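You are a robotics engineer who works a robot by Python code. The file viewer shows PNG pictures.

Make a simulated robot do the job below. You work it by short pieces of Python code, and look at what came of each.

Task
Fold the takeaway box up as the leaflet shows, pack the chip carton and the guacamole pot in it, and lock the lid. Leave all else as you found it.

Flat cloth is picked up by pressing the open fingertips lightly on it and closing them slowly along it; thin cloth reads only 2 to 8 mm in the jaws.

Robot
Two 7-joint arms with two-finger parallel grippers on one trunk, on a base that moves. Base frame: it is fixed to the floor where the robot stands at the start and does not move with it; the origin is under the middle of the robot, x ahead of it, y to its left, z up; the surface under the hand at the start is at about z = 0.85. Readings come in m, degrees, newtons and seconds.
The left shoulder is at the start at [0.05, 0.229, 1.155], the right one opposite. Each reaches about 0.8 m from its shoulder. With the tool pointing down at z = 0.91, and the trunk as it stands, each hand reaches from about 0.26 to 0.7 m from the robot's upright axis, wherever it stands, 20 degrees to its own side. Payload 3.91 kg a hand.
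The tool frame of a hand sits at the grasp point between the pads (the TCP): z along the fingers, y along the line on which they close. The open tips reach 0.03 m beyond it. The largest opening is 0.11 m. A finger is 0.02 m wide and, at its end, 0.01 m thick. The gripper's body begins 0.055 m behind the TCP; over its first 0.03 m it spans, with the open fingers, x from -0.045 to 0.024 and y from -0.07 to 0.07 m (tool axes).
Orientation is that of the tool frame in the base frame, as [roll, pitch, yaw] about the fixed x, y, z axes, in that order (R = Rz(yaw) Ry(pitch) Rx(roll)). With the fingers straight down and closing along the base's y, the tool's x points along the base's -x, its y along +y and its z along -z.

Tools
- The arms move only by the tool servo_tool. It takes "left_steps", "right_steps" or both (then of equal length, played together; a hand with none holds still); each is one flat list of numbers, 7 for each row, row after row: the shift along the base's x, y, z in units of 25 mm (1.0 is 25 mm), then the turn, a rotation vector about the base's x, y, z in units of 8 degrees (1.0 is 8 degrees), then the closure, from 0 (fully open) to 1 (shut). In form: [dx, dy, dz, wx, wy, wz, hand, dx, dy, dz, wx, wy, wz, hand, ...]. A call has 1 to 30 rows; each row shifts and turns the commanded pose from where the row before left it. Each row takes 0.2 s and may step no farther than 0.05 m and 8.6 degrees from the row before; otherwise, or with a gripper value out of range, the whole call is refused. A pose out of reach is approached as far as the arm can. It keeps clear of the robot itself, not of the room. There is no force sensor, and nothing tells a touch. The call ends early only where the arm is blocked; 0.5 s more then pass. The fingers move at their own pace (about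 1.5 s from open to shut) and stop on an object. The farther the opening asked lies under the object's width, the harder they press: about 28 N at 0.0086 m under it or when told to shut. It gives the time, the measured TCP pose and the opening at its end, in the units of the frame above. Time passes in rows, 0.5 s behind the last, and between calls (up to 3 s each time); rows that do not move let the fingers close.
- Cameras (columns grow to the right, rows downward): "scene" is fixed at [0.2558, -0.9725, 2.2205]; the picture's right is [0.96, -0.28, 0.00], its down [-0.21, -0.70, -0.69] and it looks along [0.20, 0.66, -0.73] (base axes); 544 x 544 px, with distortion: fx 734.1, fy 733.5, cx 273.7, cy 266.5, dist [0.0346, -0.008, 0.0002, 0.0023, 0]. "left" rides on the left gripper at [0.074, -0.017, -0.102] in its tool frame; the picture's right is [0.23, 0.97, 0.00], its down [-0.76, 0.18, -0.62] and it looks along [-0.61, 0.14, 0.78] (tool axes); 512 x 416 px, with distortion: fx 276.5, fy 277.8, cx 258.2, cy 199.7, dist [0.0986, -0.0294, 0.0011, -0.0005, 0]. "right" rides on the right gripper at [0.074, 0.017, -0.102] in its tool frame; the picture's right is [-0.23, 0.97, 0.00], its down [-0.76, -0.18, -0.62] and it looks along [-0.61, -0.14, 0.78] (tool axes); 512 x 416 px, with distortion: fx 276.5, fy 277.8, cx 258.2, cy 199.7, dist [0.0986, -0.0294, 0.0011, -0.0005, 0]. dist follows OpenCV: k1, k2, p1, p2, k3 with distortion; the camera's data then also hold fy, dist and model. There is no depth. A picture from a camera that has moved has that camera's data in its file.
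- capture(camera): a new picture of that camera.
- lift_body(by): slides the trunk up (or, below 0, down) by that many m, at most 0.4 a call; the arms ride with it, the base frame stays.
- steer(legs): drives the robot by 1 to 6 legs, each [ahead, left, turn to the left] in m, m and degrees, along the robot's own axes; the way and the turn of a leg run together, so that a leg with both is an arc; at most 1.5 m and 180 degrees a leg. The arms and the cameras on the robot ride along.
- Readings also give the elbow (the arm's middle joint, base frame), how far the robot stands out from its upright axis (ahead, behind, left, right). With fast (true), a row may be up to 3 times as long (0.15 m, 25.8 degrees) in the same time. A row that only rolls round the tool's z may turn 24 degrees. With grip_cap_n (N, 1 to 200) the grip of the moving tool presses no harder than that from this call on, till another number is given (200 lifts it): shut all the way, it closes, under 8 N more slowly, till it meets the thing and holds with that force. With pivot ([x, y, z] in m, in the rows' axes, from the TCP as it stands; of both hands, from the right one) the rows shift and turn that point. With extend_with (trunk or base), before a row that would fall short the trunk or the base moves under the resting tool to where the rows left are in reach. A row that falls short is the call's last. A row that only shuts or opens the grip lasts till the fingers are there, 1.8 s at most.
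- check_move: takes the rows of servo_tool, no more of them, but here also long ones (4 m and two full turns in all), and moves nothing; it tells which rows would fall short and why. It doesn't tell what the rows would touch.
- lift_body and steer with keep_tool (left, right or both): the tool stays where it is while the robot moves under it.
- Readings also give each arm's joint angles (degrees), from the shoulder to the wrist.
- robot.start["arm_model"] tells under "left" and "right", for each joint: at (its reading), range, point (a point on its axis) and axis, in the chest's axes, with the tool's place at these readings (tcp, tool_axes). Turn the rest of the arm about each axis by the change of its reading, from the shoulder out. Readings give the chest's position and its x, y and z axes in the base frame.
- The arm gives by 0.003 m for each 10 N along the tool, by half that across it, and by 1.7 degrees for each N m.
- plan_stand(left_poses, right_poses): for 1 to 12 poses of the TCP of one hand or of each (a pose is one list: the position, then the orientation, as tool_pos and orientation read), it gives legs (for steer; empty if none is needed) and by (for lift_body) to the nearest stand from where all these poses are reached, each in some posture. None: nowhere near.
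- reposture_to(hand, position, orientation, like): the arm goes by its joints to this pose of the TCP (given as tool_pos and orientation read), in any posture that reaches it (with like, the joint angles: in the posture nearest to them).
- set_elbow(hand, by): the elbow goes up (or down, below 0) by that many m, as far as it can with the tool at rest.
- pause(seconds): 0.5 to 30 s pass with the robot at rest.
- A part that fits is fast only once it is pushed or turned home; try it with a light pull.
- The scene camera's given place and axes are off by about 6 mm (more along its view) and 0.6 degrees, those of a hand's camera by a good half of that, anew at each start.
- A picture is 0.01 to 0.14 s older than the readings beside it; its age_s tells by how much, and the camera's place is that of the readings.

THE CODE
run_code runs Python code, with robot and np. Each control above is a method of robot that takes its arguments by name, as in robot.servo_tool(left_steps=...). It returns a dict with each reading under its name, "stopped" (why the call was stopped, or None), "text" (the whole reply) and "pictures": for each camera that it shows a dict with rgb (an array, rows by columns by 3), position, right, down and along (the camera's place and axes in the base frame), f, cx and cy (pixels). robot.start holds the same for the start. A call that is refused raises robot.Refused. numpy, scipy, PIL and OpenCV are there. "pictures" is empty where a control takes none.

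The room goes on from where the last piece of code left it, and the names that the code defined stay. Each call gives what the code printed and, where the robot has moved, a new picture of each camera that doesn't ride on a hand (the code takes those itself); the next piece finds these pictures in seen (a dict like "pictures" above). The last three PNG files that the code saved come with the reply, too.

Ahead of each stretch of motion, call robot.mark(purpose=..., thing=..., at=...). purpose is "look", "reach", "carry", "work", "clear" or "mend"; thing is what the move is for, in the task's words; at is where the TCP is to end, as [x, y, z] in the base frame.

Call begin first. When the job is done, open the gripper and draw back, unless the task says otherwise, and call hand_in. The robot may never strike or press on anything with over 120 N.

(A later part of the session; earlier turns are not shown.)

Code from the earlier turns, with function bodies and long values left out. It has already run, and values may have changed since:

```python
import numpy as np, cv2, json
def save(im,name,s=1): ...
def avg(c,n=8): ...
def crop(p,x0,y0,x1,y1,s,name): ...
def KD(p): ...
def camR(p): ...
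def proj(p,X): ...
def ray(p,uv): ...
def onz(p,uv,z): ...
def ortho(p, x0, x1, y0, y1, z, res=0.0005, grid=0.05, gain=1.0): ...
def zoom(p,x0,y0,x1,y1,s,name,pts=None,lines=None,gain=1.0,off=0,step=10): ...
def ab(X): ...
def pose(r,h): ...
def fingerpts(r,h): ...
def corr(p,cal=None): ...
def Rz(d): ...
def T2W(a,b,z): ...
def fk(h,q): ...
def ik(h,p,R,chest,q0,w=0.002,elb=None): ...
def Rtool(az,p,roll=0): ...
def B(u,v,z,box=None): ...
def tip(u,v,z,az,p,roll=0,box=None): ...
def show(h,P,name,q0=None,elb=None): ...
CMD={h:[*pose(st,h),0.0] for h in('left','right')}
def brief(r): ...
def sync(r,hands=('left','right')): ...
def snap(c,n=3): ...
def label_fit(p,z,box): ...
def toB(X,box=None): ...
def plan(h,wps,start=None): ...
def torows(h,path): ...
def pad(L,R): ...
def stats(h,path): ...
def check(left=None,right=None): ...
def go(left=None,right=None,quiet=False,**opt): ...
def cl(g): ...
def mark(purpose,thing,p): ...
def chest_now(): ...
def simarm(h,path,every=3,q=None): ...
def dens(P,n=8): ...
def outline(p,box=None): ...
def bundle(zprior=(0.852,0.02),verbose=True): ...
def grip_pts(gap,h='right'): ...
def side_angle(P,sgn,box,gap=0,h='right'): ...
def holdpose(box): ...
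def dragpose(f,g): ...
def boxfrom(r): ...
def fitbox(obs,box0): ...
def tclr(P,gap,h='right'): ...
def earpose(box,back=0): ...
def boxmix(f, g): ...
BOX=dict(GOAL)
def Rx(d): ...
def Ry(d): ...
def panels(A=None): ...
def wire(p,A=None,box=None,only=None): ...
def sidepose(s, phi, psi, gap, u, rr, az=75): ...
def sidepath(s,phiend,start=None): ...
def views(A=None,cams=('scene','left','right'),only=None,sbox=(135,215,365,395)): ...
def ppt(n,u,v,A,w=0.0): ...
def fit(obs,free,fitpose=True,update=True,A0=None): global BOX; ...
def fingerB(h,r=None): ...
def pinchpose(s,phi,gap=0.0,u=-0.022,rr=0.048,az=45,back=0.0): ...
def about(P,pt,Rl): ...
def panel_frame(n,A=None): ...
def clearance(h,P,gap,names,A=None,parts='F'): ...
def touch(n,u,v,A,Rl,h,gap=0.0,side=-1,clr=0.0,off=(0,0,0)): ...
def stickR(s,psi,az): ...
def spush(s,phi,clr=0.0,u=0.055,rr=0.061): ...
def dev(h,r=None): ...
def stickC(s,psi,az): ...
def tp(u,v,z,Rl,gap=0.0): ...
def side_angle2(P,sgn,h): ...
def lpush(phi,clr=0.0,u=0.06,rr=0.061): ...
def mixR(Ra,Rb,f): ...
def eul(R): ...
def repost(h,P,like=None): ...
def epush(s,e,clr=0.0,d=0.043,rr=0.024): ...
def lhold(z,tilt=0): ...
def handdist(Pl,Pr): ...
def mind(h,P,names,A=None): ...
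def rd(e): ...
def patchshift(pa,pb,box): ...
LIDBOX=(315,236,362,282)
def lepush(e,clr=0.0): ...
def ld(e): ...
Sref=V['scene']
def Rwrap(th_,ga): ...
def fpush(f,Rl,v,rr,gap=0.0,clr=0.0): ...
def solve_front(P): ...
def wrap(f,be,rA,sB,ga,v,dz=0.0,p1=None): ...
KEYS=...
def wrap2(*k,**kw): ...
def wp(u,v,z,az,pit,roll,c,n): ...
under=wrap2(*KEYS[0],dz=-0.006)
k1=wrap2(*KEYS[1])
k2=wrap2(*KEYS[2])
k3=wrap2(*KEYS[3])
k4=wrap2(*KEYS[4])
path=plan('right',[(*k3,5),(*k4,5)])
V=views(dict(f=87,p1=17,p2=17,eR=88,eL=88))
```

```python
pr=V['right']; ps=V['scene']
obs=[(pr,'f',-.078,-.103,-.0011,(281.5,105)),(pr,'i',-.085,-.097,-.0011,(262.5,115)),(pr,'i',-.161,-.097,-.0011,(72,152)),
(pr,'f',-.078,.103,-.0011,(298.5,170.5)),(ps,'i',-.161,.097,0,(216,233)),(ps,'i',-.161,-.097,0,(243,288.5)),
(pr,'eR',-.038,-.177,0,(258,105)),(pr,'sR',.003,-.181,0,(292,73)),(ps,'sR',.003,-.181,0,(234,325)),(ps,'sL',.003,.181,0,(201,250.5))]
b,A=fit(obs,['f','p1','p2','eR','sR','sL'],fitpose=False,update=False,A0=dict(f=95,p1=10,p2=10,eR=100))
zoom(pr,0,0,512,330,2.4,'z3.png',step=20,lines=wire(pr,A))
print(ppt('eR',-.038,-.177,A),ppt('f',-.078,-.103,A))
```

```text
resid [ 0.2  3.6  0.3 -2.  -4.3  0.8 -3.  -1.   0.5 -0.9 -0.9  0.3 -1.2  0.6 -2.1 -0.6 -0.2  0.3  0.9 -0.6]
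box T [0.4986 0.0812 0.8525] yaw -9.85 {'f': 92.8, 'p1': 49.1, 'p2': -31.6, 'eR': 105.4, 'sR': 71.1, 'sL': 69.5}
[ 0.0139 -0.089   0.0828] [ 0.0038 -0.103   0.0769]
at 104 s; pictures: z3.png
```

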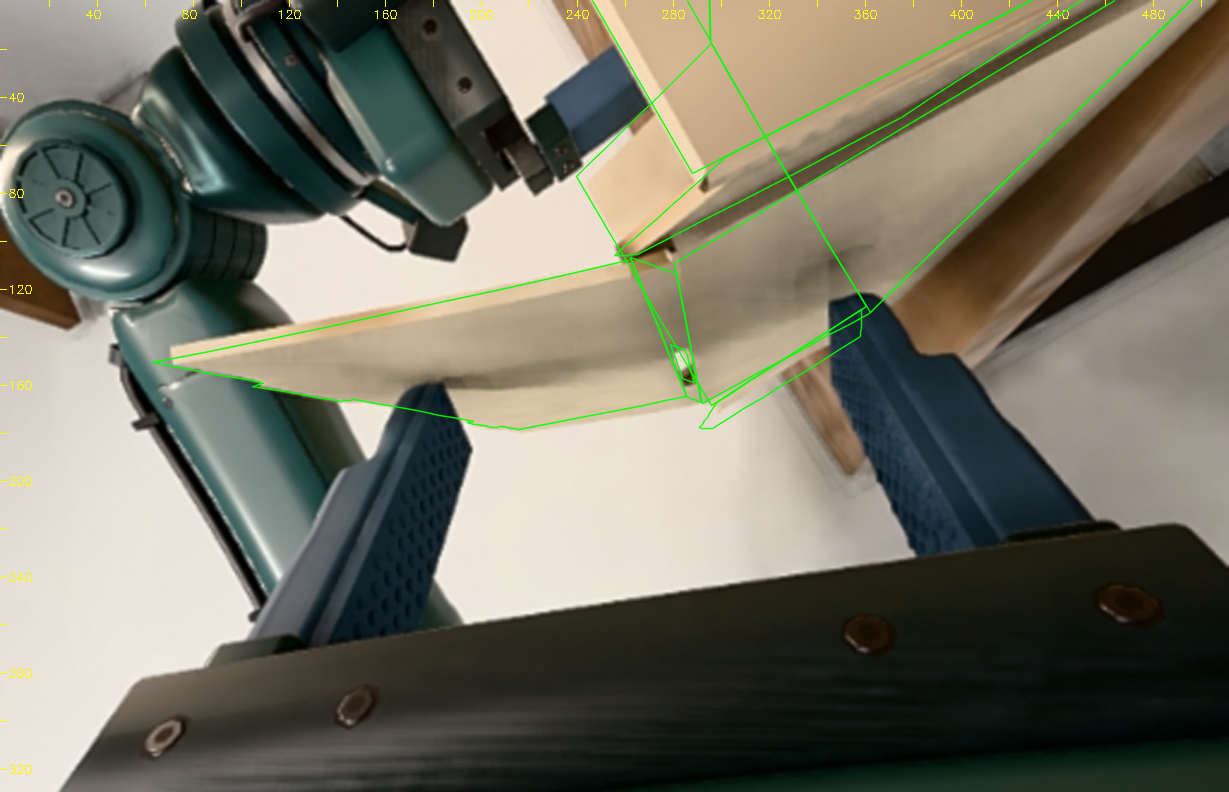

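```python
K5=(88,60,0.052,0.052,44,-0.045); K6=(88,85,0.05,0.051,36,-0.04)
k5=wrap2(*K5); k6=wrap2(*K6)
path=plan('right',[(*k5,4),(*k6,4)])
print(stats('right',path),[round(handdist(CMD['left'],P),3) for P in path])
mark('work','inner wall of the takeaway box',k6[0])
r=go(right=path)
V=views(dict(f=88,p1=42,p2=43,eR=92,eL=92))
print(patchshift(Sref,V['scene'],LIDBOX),dev('left'),dev('right'))
```

```text
(8, np.float64(0.0043), np.float64(5.51)) [np.float64(0.07), np.float64(0.064), np.float64(0.059), np.float64(0.054), np.float64(0.05), np.float64(0.046), np.float64(0.044), np.float64(0.042)]
left [0.6319 0.2367 0.8842] dev mm [ 0.7  1.1 12.7] deg [-0.1  1.2 -0.1] gap 0.1089 q [83.7, 2.2, -96.9, 33.5, 92.2, -79.7, -74.8] elbowT [0.386 0.191 1.119]
right [0.478  0.1414 0.9495] dev mm [ 0.8 -0.8  3.7] deg [ 0.4 -0.9 -0.5] gap 0.0696 q [66.1, 23.2, -83.4, 117.9, 25.2, -72.0, 11.4] elbowT [ 0.416 -0.36   1.039]
t 106.7 chest [0.073, -0.0562, 1.1564] [0.073, -0.0579, 20.0]
[-0.04  0.05] [ 0.7  1.  12.7] [ 0.8 -0.8  3.7]
at 107 s; pictures: scene, v_s.png, v_l.png, v_r.png
```

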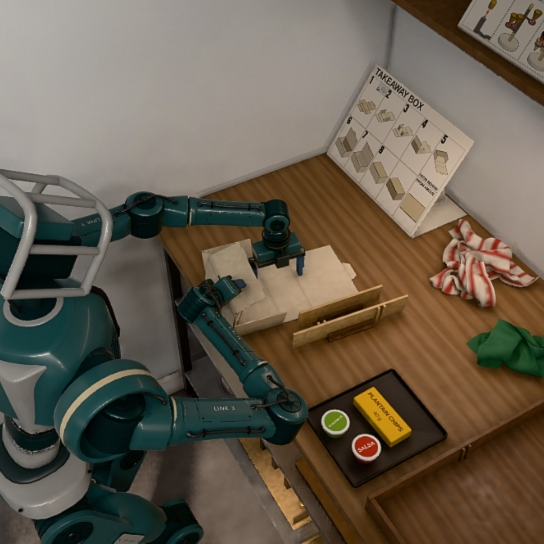

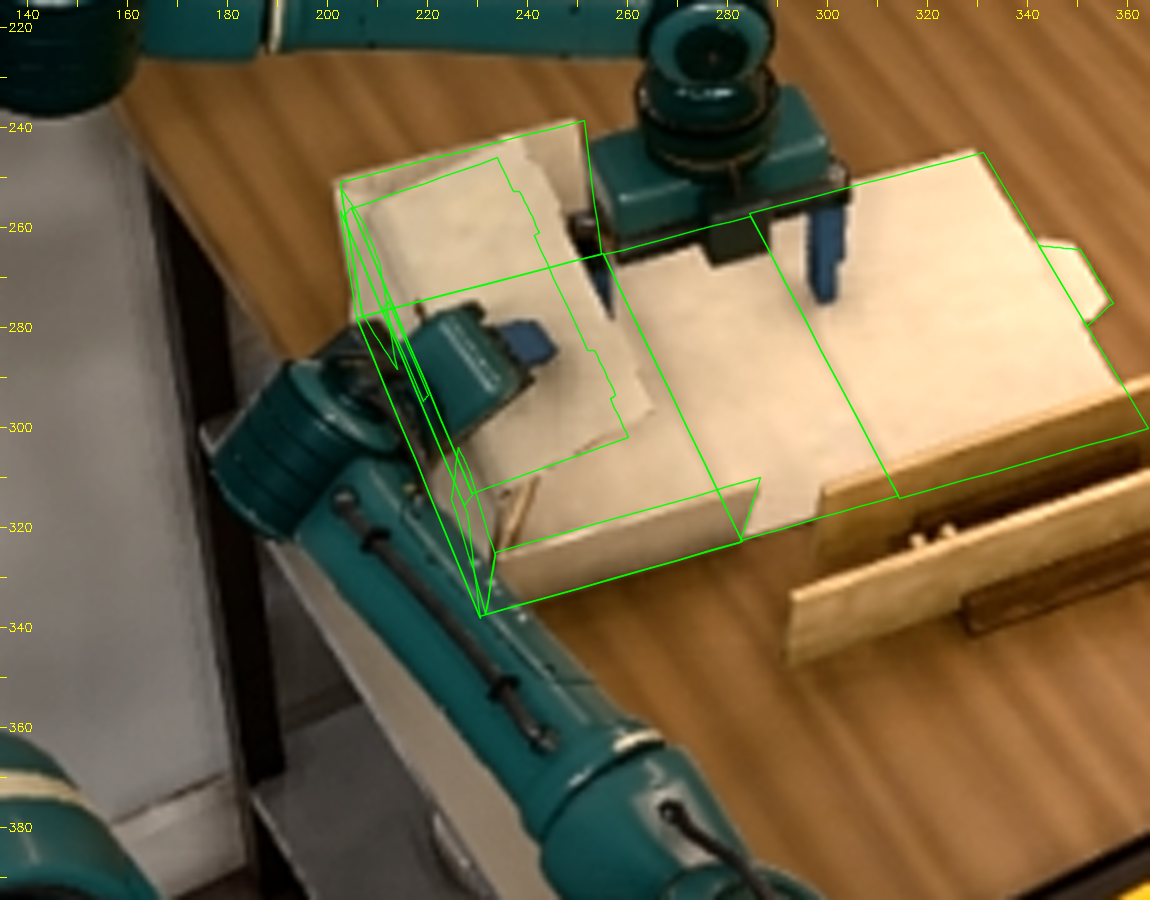

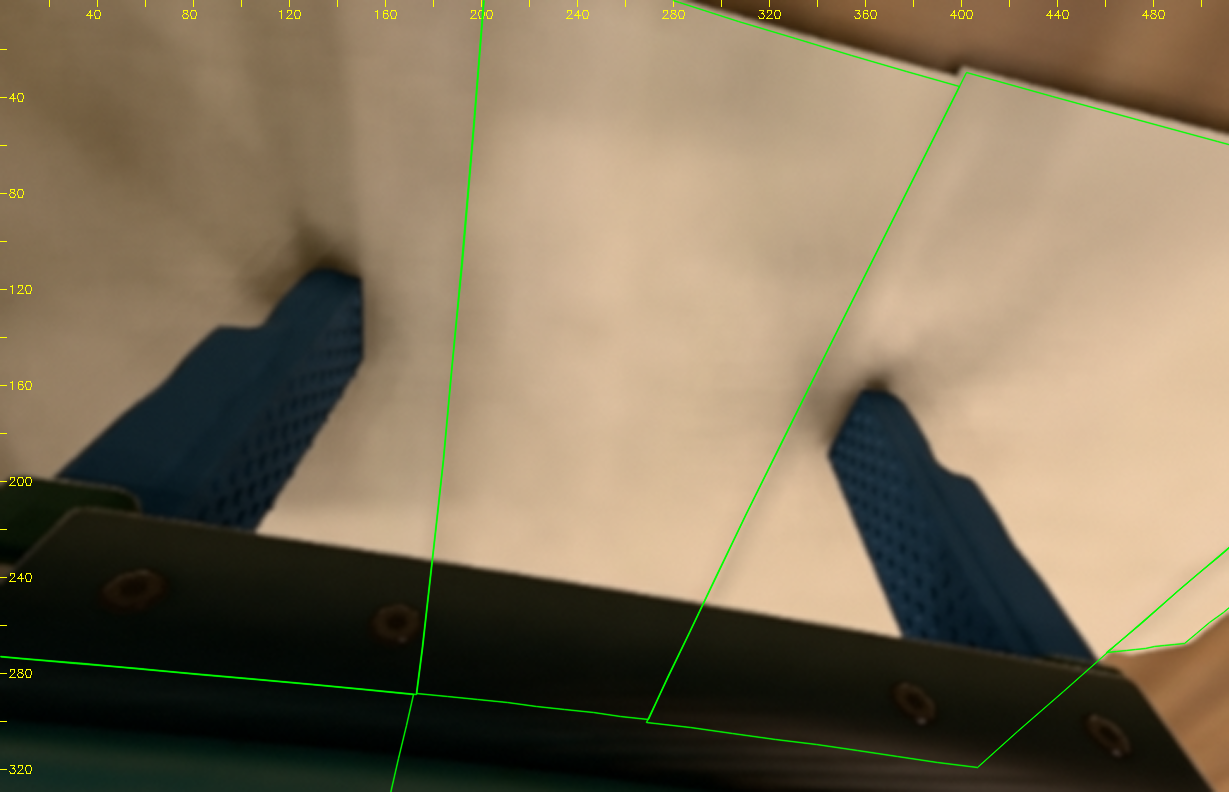

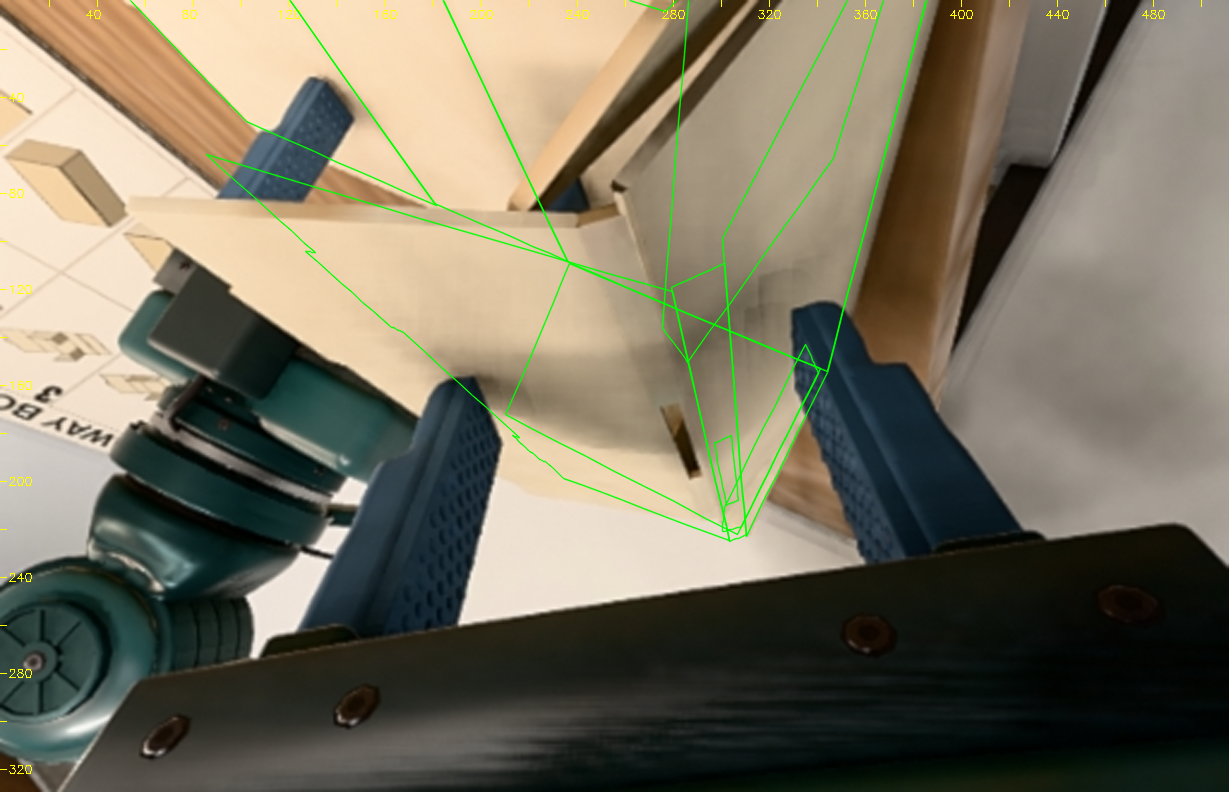

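```python
zoom(V['right'],190,0,350,140,7,'z1.png',gain=1.0)
zoom(V['scene'],190,225,290,345,9,'z2.png',gain=1.3)
zoom(V['right'],0,0,512,330,2.4,'z3.png',step=20)
```

```text
at 107 s; pictures: z1.png, z2.png, z3.png
```

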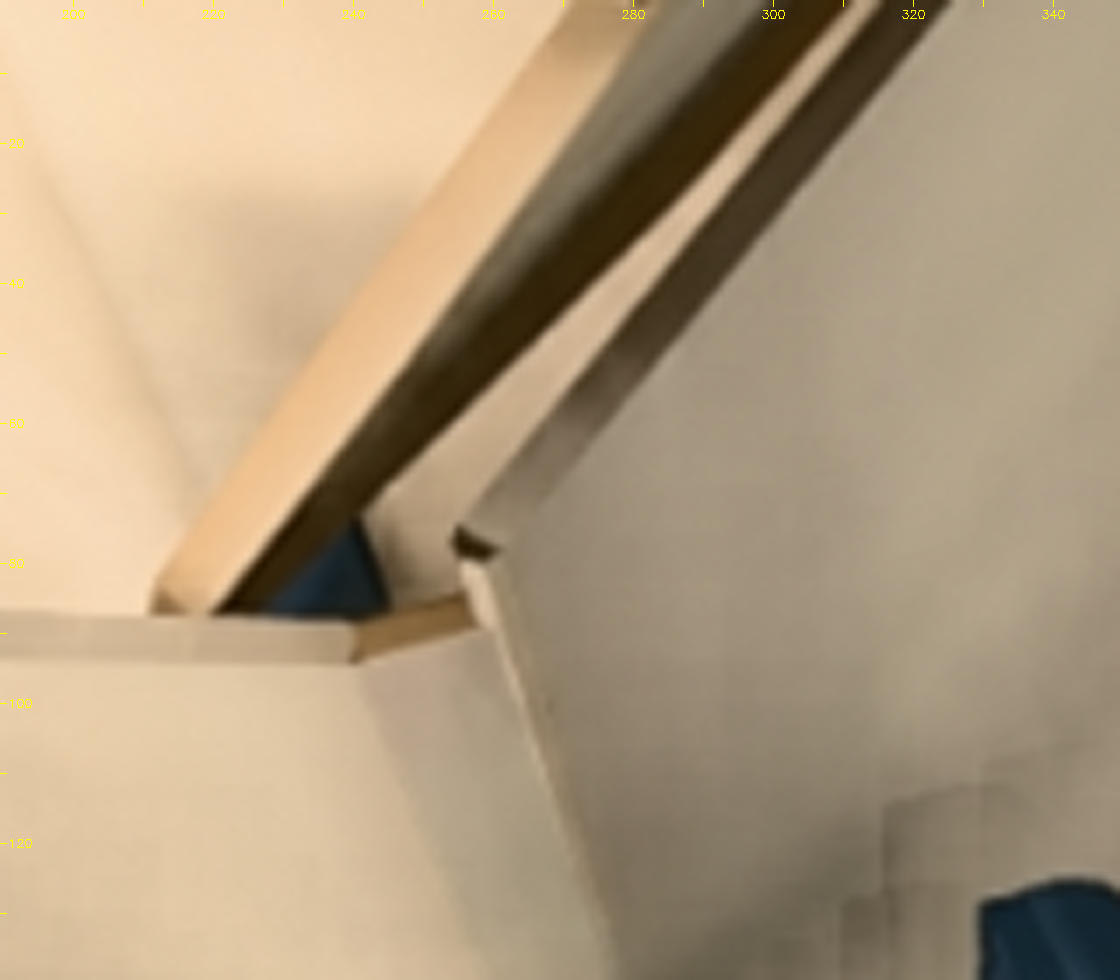

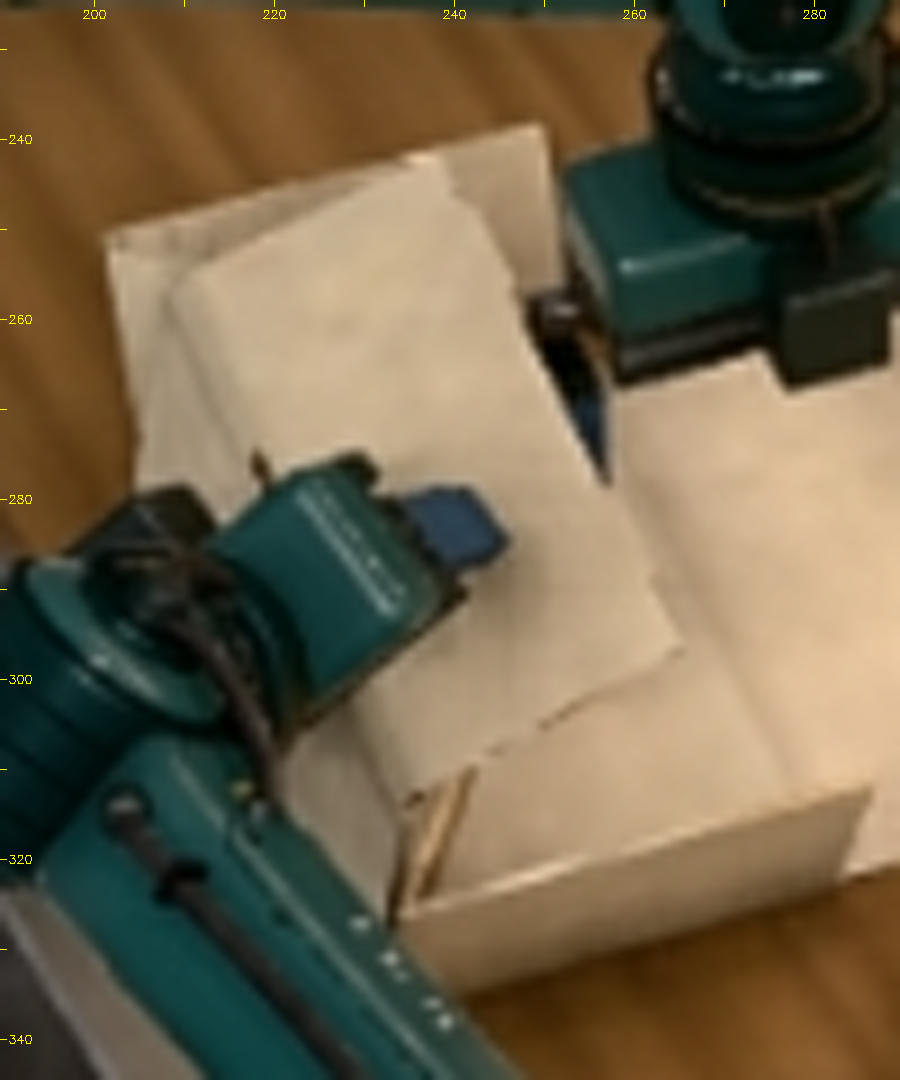

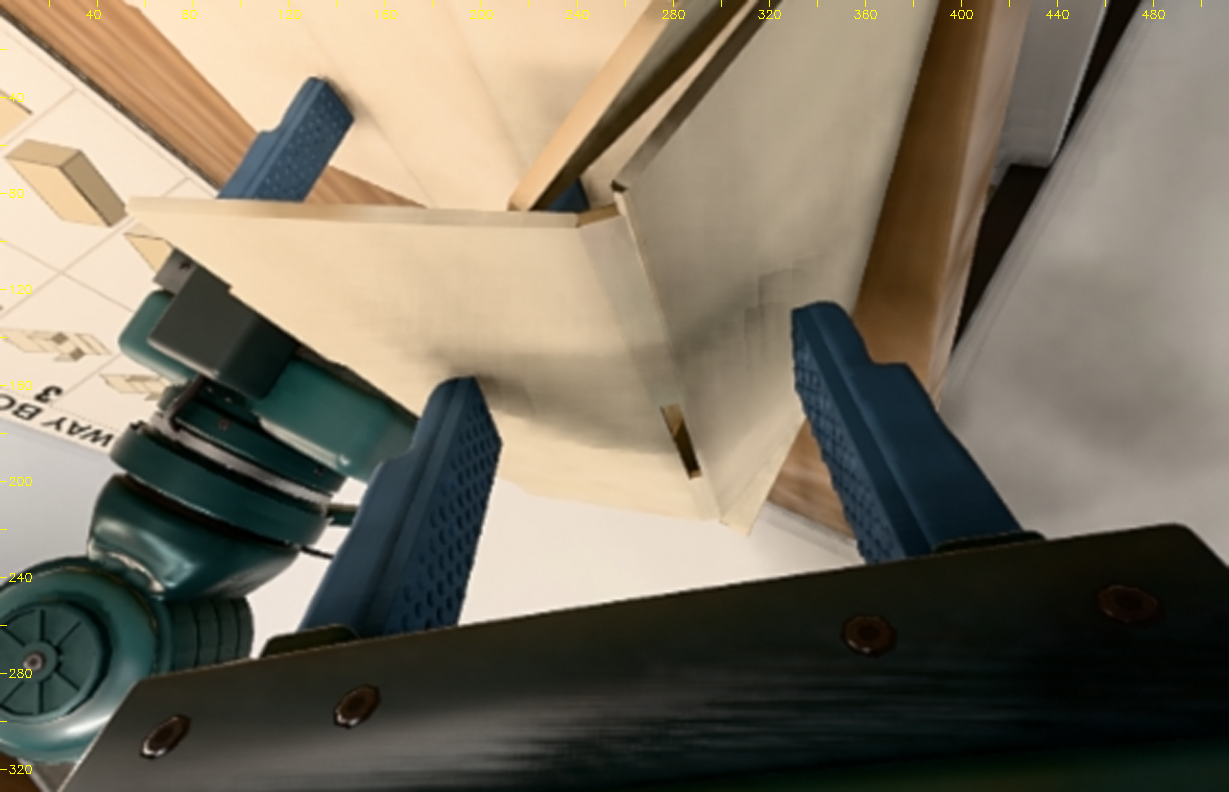

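```python
pr=V['right']; ps=V['scene']
obs=[(pr,'f',-.078,-.103,-.0011,(260.5,78)),(pr,'i',-.085,-.097,-.0011,(240,94)),(pr,'i',-.161,-.097,-.0011,(53.5,87.5)),
(pr,'f',-.078,.103,-.0011,(310,222)),(ps,'i',-.161,.097,0,(238,241.5)),(ps,'i',-.161,-.097,0,(265,296.5)),
(pr,'eR',-.038,-.177,0,(215,85)),(ps,'eR',-.038,-.177,0,(241.5,309)),(ps,'sR',.003,-.181,0,(234,326.5)),(ps,'sR',.131,-.181,0,(286,312)),(ps,'sL',.003,.181,0,(201.3,251)),(ps,'sL',.131,.181,0,(249.7,238.5)),(pr,'i',-.161,.097,-.0011,(219,205)),(pr,'i',-.085,.097,-.0011,(292,215.5))]
b,A=fit(obs,['f','p1','p2','eR','sR','sL'],fitpose=True,update=False,A0=dict(f=100,p1=30,p2=30,eR=120))
zoom(pr,0,0,512,330,2.4,'z3.png',step=20,lines=wire(pr,A))
print(ppt('eR',-.038,-.177,A),ppt('f',-.078,-.103,A),ppt('i',-.085,-.097,A),ppt('i',-.164,0,A))
print(fingerB('right'),fingerB('left'))
print(clearance('left',(*pose(r,'left'),0),0.109,['i'],A,'F'),clearance('left',(*pose(r,'left'),0),0.109,['i'],A,'B'))
```

```text
resid [-0.1  2.6  0.4  0.1 -2.  -1.1 -3.5 -1.8 -1.3 -0.4  0.1 -0.4 -0.9  0.5 -1.8  2.1  0.  -0.   0.5 -1.4 -1.1  1.  -0.9  0.3  2.   0.6  1.3  0.2]
box T [0.4953 0.0828 0.8525] yaw -8.42 {'f': 99.8, 'p1': 67.9, 'p2': -7.3, 'eR': 127.9, 'sR': 68.3, 'sL': 76.6}
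[ 0.0282 -0.0997  0.0807] [ 0.0132 -0.103   0.0759] [ 0.0201 -0.097   0.0774] [0.0945 0.     0.1039]
[[ 0.0469 -0.0254  0.1037]
 [ 0.0548 -0.0255  0.1097]
 [ 0.0538 -0.0416  0.0942]
 [ 0.0618 -0.0417  0.1003]
 [-0.0085 -0.0247  0.0614]
 [-0.0164 -0.0246  0.0554]
 [-0.0015 -0.0409  0.052 ]
 [-0.0094 -0.0408  0.0459]] [[0.1132 0.0252 0.0005]
 [0.1032 0.0251 0.0002]
 [0.1129 0.0452 0.0005]
 [0.103  0.0451 0.0002]
 [0.222  0.0263 0.0029]
 [0.232  0.0265 0.0032]
 [0.2218 0.0463 0.0029]
 [0.2318 0.0465 0.0032]]
{'i': (0.0173, [-0.153, 0.045, 0.017])} {'i': (0.0038, [-0.163, 0.059, 0.004])}
at 107 s; pictures: z3.png
```

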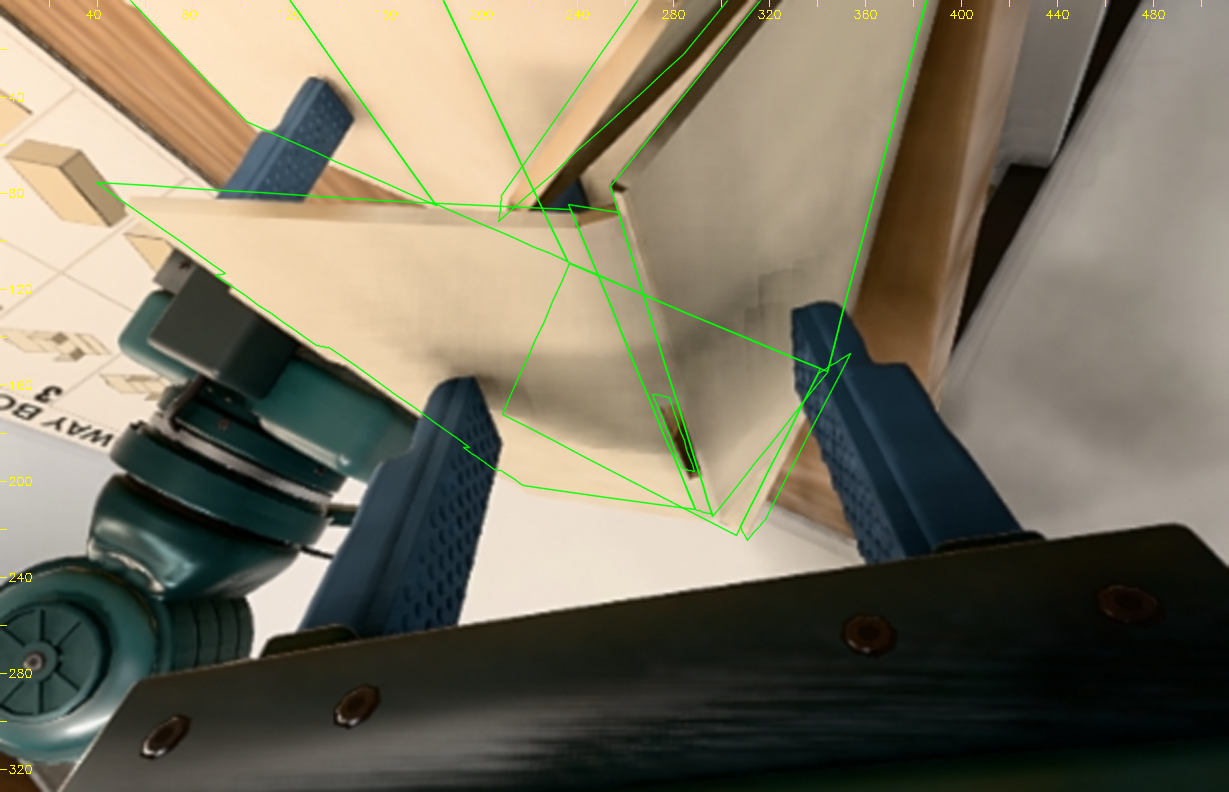

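```python
def Rd(ph,ta,ga=0,s=-1):
    ph,ta,ga=np.radians([ph,ta,ga]); y=np.array([-np.cos(ta)*np.cos(ph),-np.cos(ta)*np.sin(ph),-np.sin(ta)]); x0=np.array([np.sin(ph),-np.cos(ph),0]); z0=np.cross(x0,y)
    return np.c_[np.cos(ga)*x0+np.sin(ga)*z0,y,np.cos(ga)*z0-np.sin(ga)*x0]
def dB(PB,ph,ta,ga,g,cx=0.0095):
    Rl=Rd(ph,ta,ga); p=np.array(PB)-Rl@np.array([cx,-g/2,0.03]); return B(*p),Rz(BOX['yaw'])@Rl,cl(g)
def dA(PA,ph,ta,ga,g):
    Rl=Rd(ph,ta,ga); p=np.array(PA)-Rl@np.array([0,g/2,0.03]); return B(*p),Rz(BOX['yaw'])@Rl,cl(g)
def tips(P):
    g=0.11*(1-P[2]); return toB(np.array([P[0]+P[1]@np.array([x,y,0.03]) for x,y in((0,g/2),(0.0095,-g/2),(-0.0095,-g/2))])).round(4).tolist()
print(tips(CMD['right']),(Rz(BOX['yaw']).T@CMD['right'][1]).round(2).T)
W1=dB((0.055,-0.050,0.098),16,30,25,0.084)
W2=dB((0.055,-0.060,0.098),36,26,11,0.100)
W3=dB((0.055,-0.063,0.098),55,22,0,0.100)
W4=dA((-0.0008,-0.1042,0.058),48,28,0,0.076)
Anow={**A,'p1':40,'p2':20}
for W in (W1,W2,W3,W4): print(tips(W),round(handdist(CMD['left'],W),3),{k:v[0] for k,v in clearance('right',W,0.11*(1-W[2]),['f','sR','eR','i'],Anow).items()})
path=plan('right',[(*W1,4),(*W2,4),(*W3,4),(*W4,5)])
print(stats('right',path)); simarm('right',path,every=2)
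for P in path[:12]: print({k:v[0] for k,v in clearance('right',P,0.11*(1-P[2]),['f','sR','eR','i'],Anow).items()})
check(right=path)
```

```text
[[-0.0062, -0.0323, 0.0534], [0.0523, -0.04, 0.0896], [0.0457, -0.0246, 0.0986]] [[ 0.35 -0.81 -0.47]
 [-0.8  -0.   -0.59]
 [ 0.48  0.59 -0.65]]
[[-0.0192, -0.0623, 0.0595], [0.055, -0.05, 0.098], [0.0464, -0.0346, 0.105]] 0.044 {'f': 0.0241, 'sR': 0.052, 'eR': 0.0409, 'i': 0.0037}
[[-0.0238, -0.1058, 0.0558], [0.055, -0.06, 0.098], [0.0428, -0.0458, 0.1013]] 0.052 {'f': 0.0284, 'sR': 0.0227, 'eR': 0.0227, 'i': 0.0037}
[[-0.006, -0.1335, 0.0605], [0.055, -0.063, 0.098], [0.0394, -0.0521, 0.098]] 0.055 {'f': 0.034, 'sR': 0.0103, 'eR': 0.0103, 'i': 0.0038}
[[-0.0008, -0.1042, 0.058], [0.0512, -0.0607, 0.0937], [0.037, -0.048, 0.0937]] 0.057 {'f': 0.0085, 'sR': 0.0065, 'eR': 0.0053, 'i': 0.0011}
(17, np.float64(0.0064), np.float64(5.88))
1 [ 69.  24. -83. 117.  36. -71.   5.] err 0.000 0.0 elb [ 0.42  -0.369  1.055] wr [ 0.4   -0.07   1.087]
3 [ 72.  26. -82. 116.  48. -71.  -5.] err 0.000 0.0 elb [ 0.424 -0.375  1.073] wr [ 0.416 -0.076  1.106]
5 [ 75.  27. -82. 115.  56. -73. -14.] err 0.000 0.0 elb [ 0.426 -0.378  1.087] wr [ 0.425 -0.079  1.116]
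7 [ 78.  27. -84. 114.  61. -75. -24.] err 0.000 0.0 elb [ 0.429 -0.378  1.1  ] wr [ 0.431 -0.079  1.124]
9 [ 81.  26. -85. 112.  66. -77. -35.] err 0.000 0.0 elb [ 0.432 -0.377  1.113] wr [ 0.44  -0.077  1.132]
11 [ 82.  26. -86. 111.  68. -78. -42.] err 0.000 0.0 elb [ 0.433 -0.375  1.12 ] wr [ 0.444 -0.075  1.136]
13 [ 82.  25. -86. 112.  64. -78. -38.] err 0.000 0.0 elb [ 0.434 -0.371  1.118] wr [ 0.437 -0.071  1.131]
15 [ 81.  24. -87. 113.  59. -78. -32.] err 0.000 0.0 elb [ 0.435 -0.366  1.113] wr [ 0.428 -0.066  1.125]
16 [ 81.  24. -87. 113.  58. -78. -31.] err 0.000 0.0 elb [ 0.435 -0.365  1.111] wr [ 0.425 -0.064  1.123]
{'f': 0.0136, 'sR': 0.0646, 'eR': 0.0404, 'i': 0.0}
{'f': 0.0173, 'sR': 0.0613, 'eR': 0.0414, 'i': 0.001}
{'f': 0.0211, 'sR': 0.0571, 'eR': 0.0418, 'i': 0.0031}
{'f': 0.0241, 'sR': 0.052, 'eR': 0.0409, 'i': 0.0037}
{'f': 0.0262, 'sR': 0.0452, 'eR': 0.0393, 'i': 0.0034}
{'f': 0.0275, 'sR': 0.0365, 'eR': 0.035, 'i': 0.0035}
{'f': 0.0277, 'sR': 0.0286, 'eR': 0.0286, 'i': 0.0037}
{'f': 0.0284, 'sR': 0.0227, 'eR': 0.0227, 'i': 0.0037}
{'f': 0.0295, 'sR': 0.0166, 'eR': 0.0166, 'i': 0.0037}
{'f': 0.0317, 'sR': 0.011, 'eR': 0.011, 'i': 0.0036}
{'f': 0.0336, 'sR': 0.0104, 'eR': 0.0104, 'i': 0.0036}
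{'f': 0.034, 'sR': 0.0103, 'eR': 0.0103, 'i': 0.0038}
right (17, np.float64(0.0064), np.float64(5.88))
every row is in reach
at 107 s; pictures: scene
```

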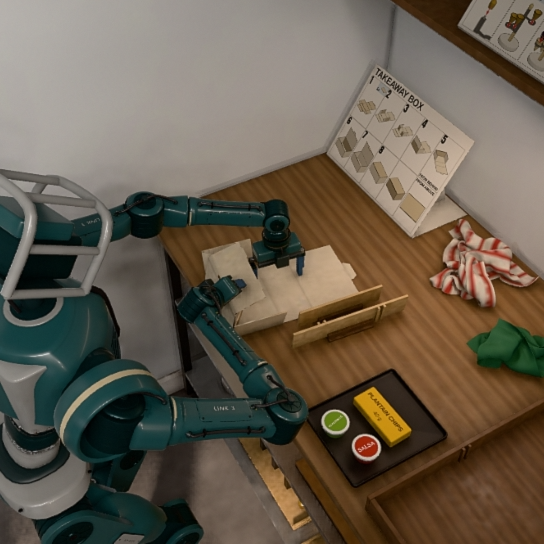

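```python
W1=dB((0.055,-0.050,0.098),16,30,25,0.080)
W2=dB((0.055,-0.060,0.098),37,26,11,0.094)
W3=dB((0.055,-0.063,0.098),55,22,0,0.099)
path=plan('right',[(*W1,3),(*W2,4),(*W3,3)])
print(stats('right',path),[min(v[0] for v in clearance('right',P,0.11*(1-P[2]),['f','sR','eR'],Anow).values()) for P in path])
mark('mend','right side wall of the takeaway box',W3[0])
r=go(right=path)
V=views(dict(Anow,f=97,eR=115))
print(patchshift(Sref,V['scene'],LIDBOX),dev('left'),dev('right'))
```

```text
(10, np.float64(0.0084), np.float64(6.81)) [0.0141, 0.0181, 0.0212, 0.0226, 0.0233, 0.023, 0.0198, 0.0114, 0.0074, 0.0093]
left [0.6318 0.2368 0.8841] dev mm [ 0.6  1.2 12.6] deg [-0.2  1.2 -0.1] gap 0.109 q [83.8, 2.2, -96.9, 33.5, 92.2, -79.7, -74.8] elbowT [0.386 0.191 1.119]
right [0.4878 0.0878 0.9607] dev mm [ 0.2 -0.5  0.9] deg [ 0.5 -0.3  0.3] gap 0.0999 q [82.9, 26.3, -85.9, 111.2, 68.2, -77.6, -42.6] elbowT [ 0.433 -0.377  1.122]
t 109.1 chest [0.073, -0.0557, 1.1564] [0.0729, -0.0579, 20.0]
[-0.04  0.05] [ 0.6  1.2 12.6] [ 0.2 -0.5  0.9]
at 109 s; pictures: scene, v_s.png, v_l.png, v_r.png
```

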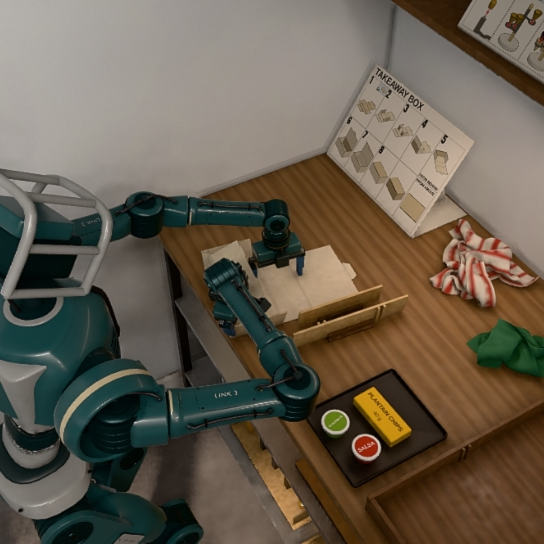

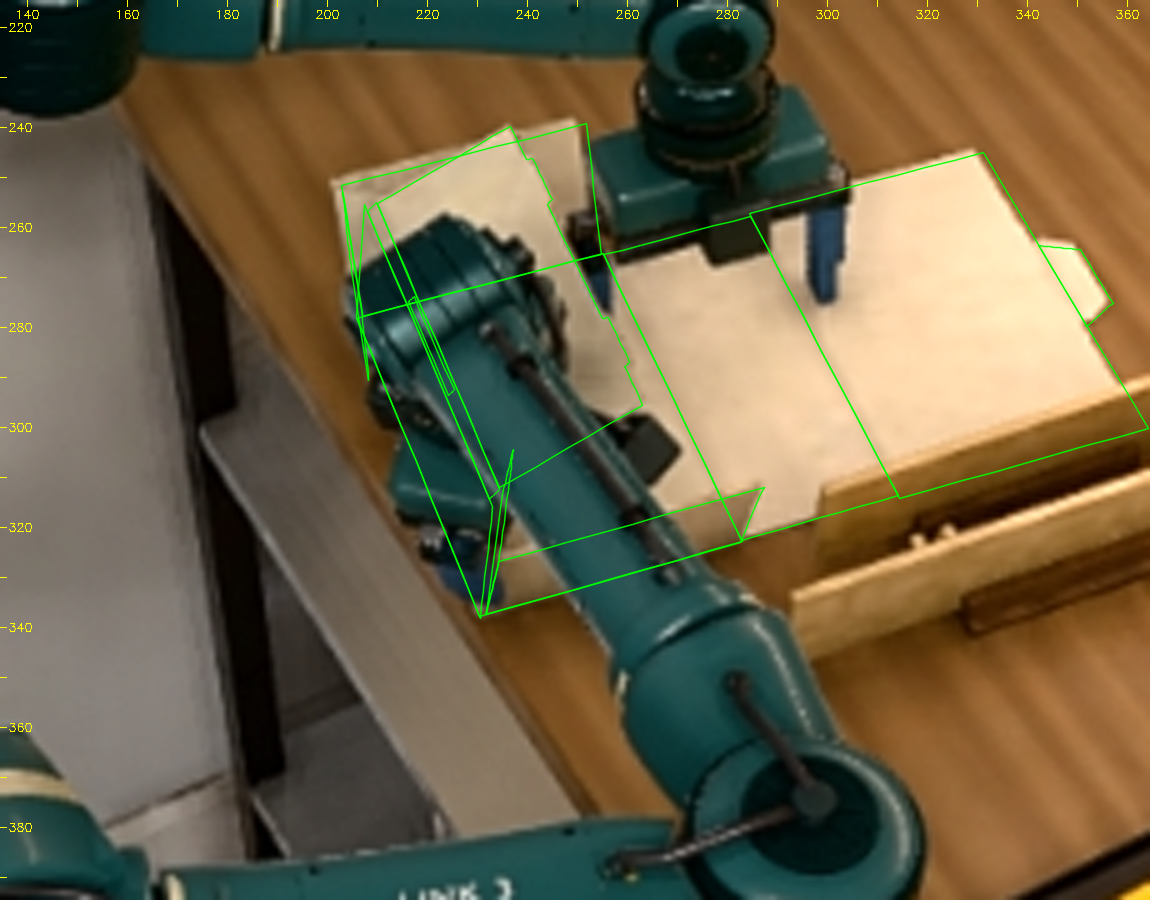

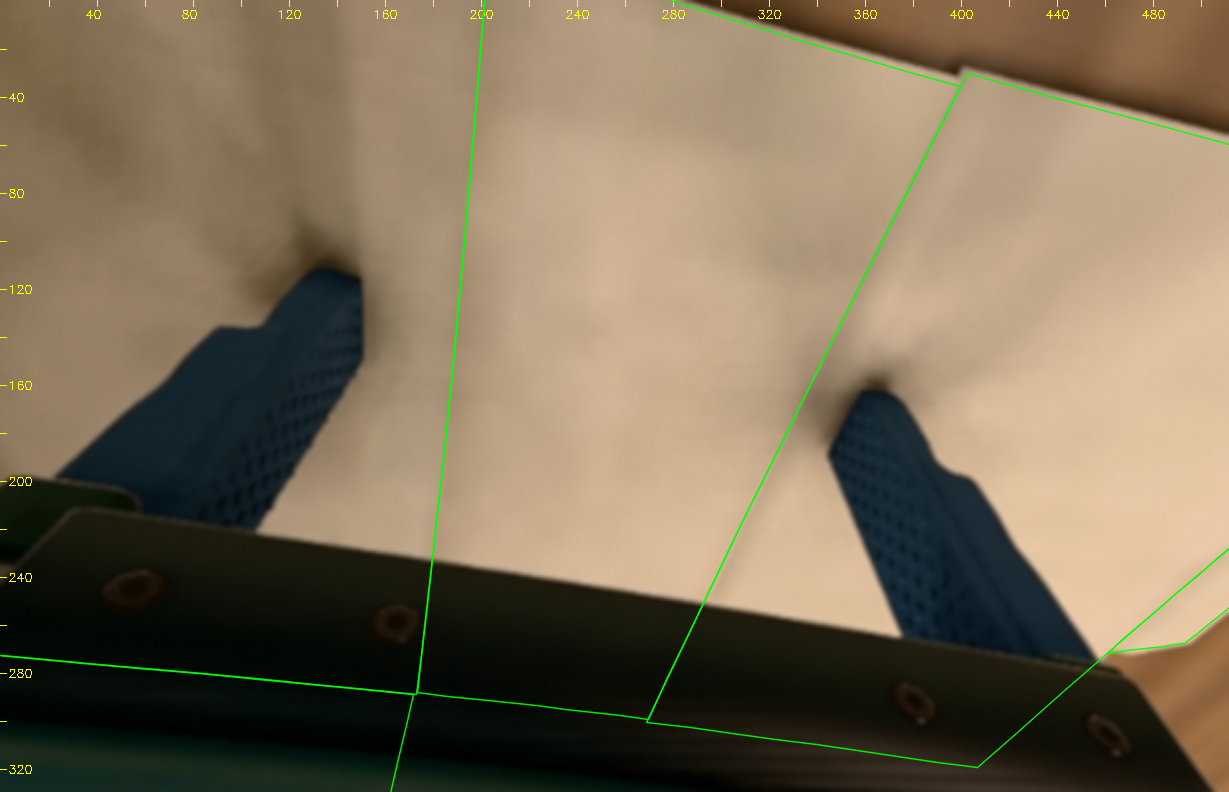

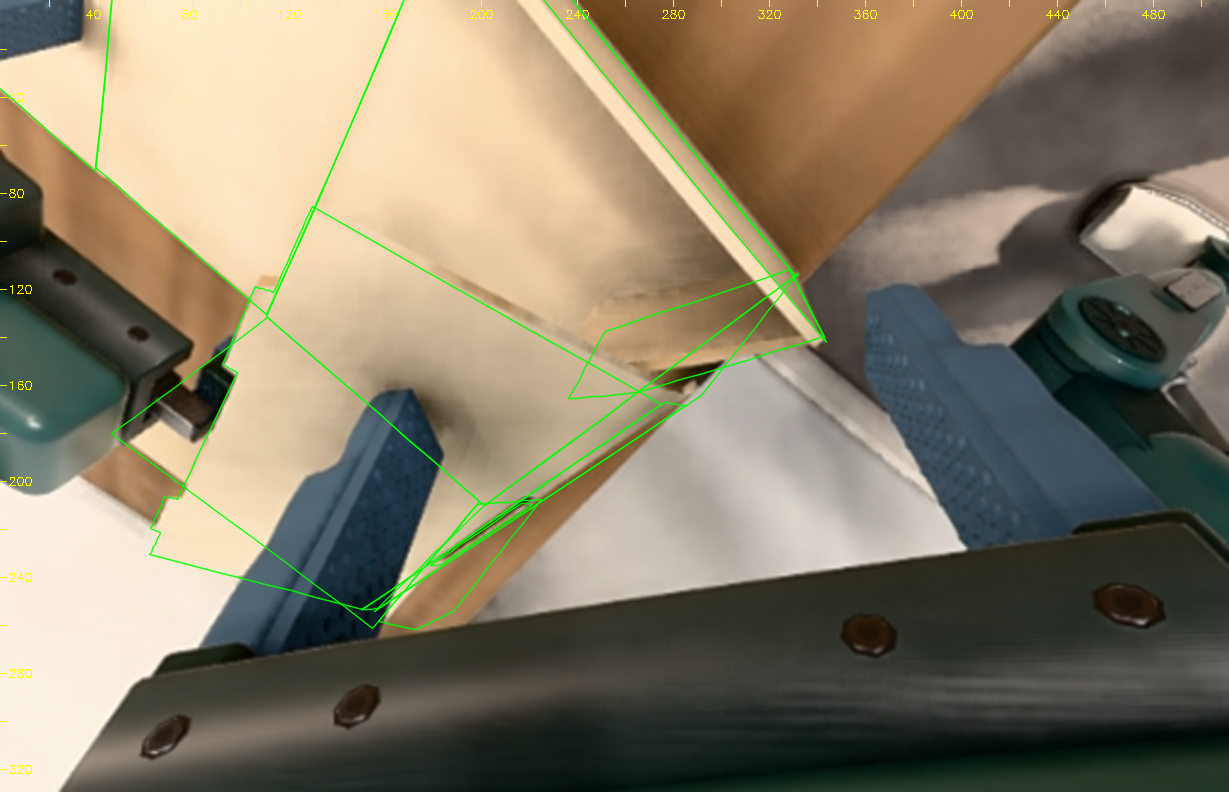

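```python
W4=dA((-0.0008,-0.1045,0.058),50,31,0,0.073)
print(tips(W4))
path=plan('right',[(*W4,7)])
for P in path: print(tips(P))
mark('work','right side wall of the takeaway box',W4[0])
r=go(right=path)
V=views(dict(f=90,p1=48,p2=28,eR=90,sR=88,eL=90))
print(patchshift(Sref,V['scene'],LIDBOX),dev('left'),dev('right'))
```

```text
[[-0.0008, -0.1045, 0.058], [0.0467, -0.0627, 0.0956], [0.0321, -0.0505, 0.0956]]
[[-0.005, -0.1297, 0.0604], [0.0542, -0.063, 0.0979], [0.0388, -0.052, 0.0979]]
[[-0.0044, -0.1254, 0.0597], [0.053, -0.063, 0.0977], [0.0377, -0.0518, 0.0977]]
[[-0.0036, -0.1202, 0.0591], [0.0516, -0.063, 0.0974], [0.0365, -0.0515, 0.0974]]
[[-0.0027, -0.115, 0.0586], [0.0501, -0.063, 0.0969], [0.0351, -0.0512, 0.0969]]
[[-0.0019, -0.1103, 0.0582], [0.0486, -0.0629, 0.0964], [0.0338, -0.0509, 0.0964]]
[[-0.0012, -0.1066, 0.0581], [0.0474, -0.0628, 0.0959], [0.0328, -0.0506, 0.0959]]
[[-0.0008, -0.1045, 0.058], [0.0467, -0.0627, 0.0956], [0.0321, -0.0505, 0.0956]]
left [0.6317 0.2367 0.8842] dev mm [ 0.5  1.1 12.7] deg [-0.2  1.2 -0.1] gap 0.1087 q [83.8, 2.3, -96.9, 33.6, 92.2, -79.7, -74.7] elbowT [0.387 0.193 1.121]
right [0.4801 0.0983 0.9572] dev mm [-1.8 -1.7  2.2] deg [-0.1 -0.5 -0.1] gap 0.0745 q [81.5, 26.0, -88.2, 116.2, 55.5, -75.4, -29.9] elbowT [ 0.431 -0.373  1.112]
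t 111.2 chest [0.0719, -0.0566, 1.1534] [0.073, -0.0579, 20.0]
[-0.05  0.05] [ 0.5  1.1 12.7] [-1.9 -1.6  2.2]
at 112 s; pictures: scene, v_s.png, v_l.png, v_r.png
```

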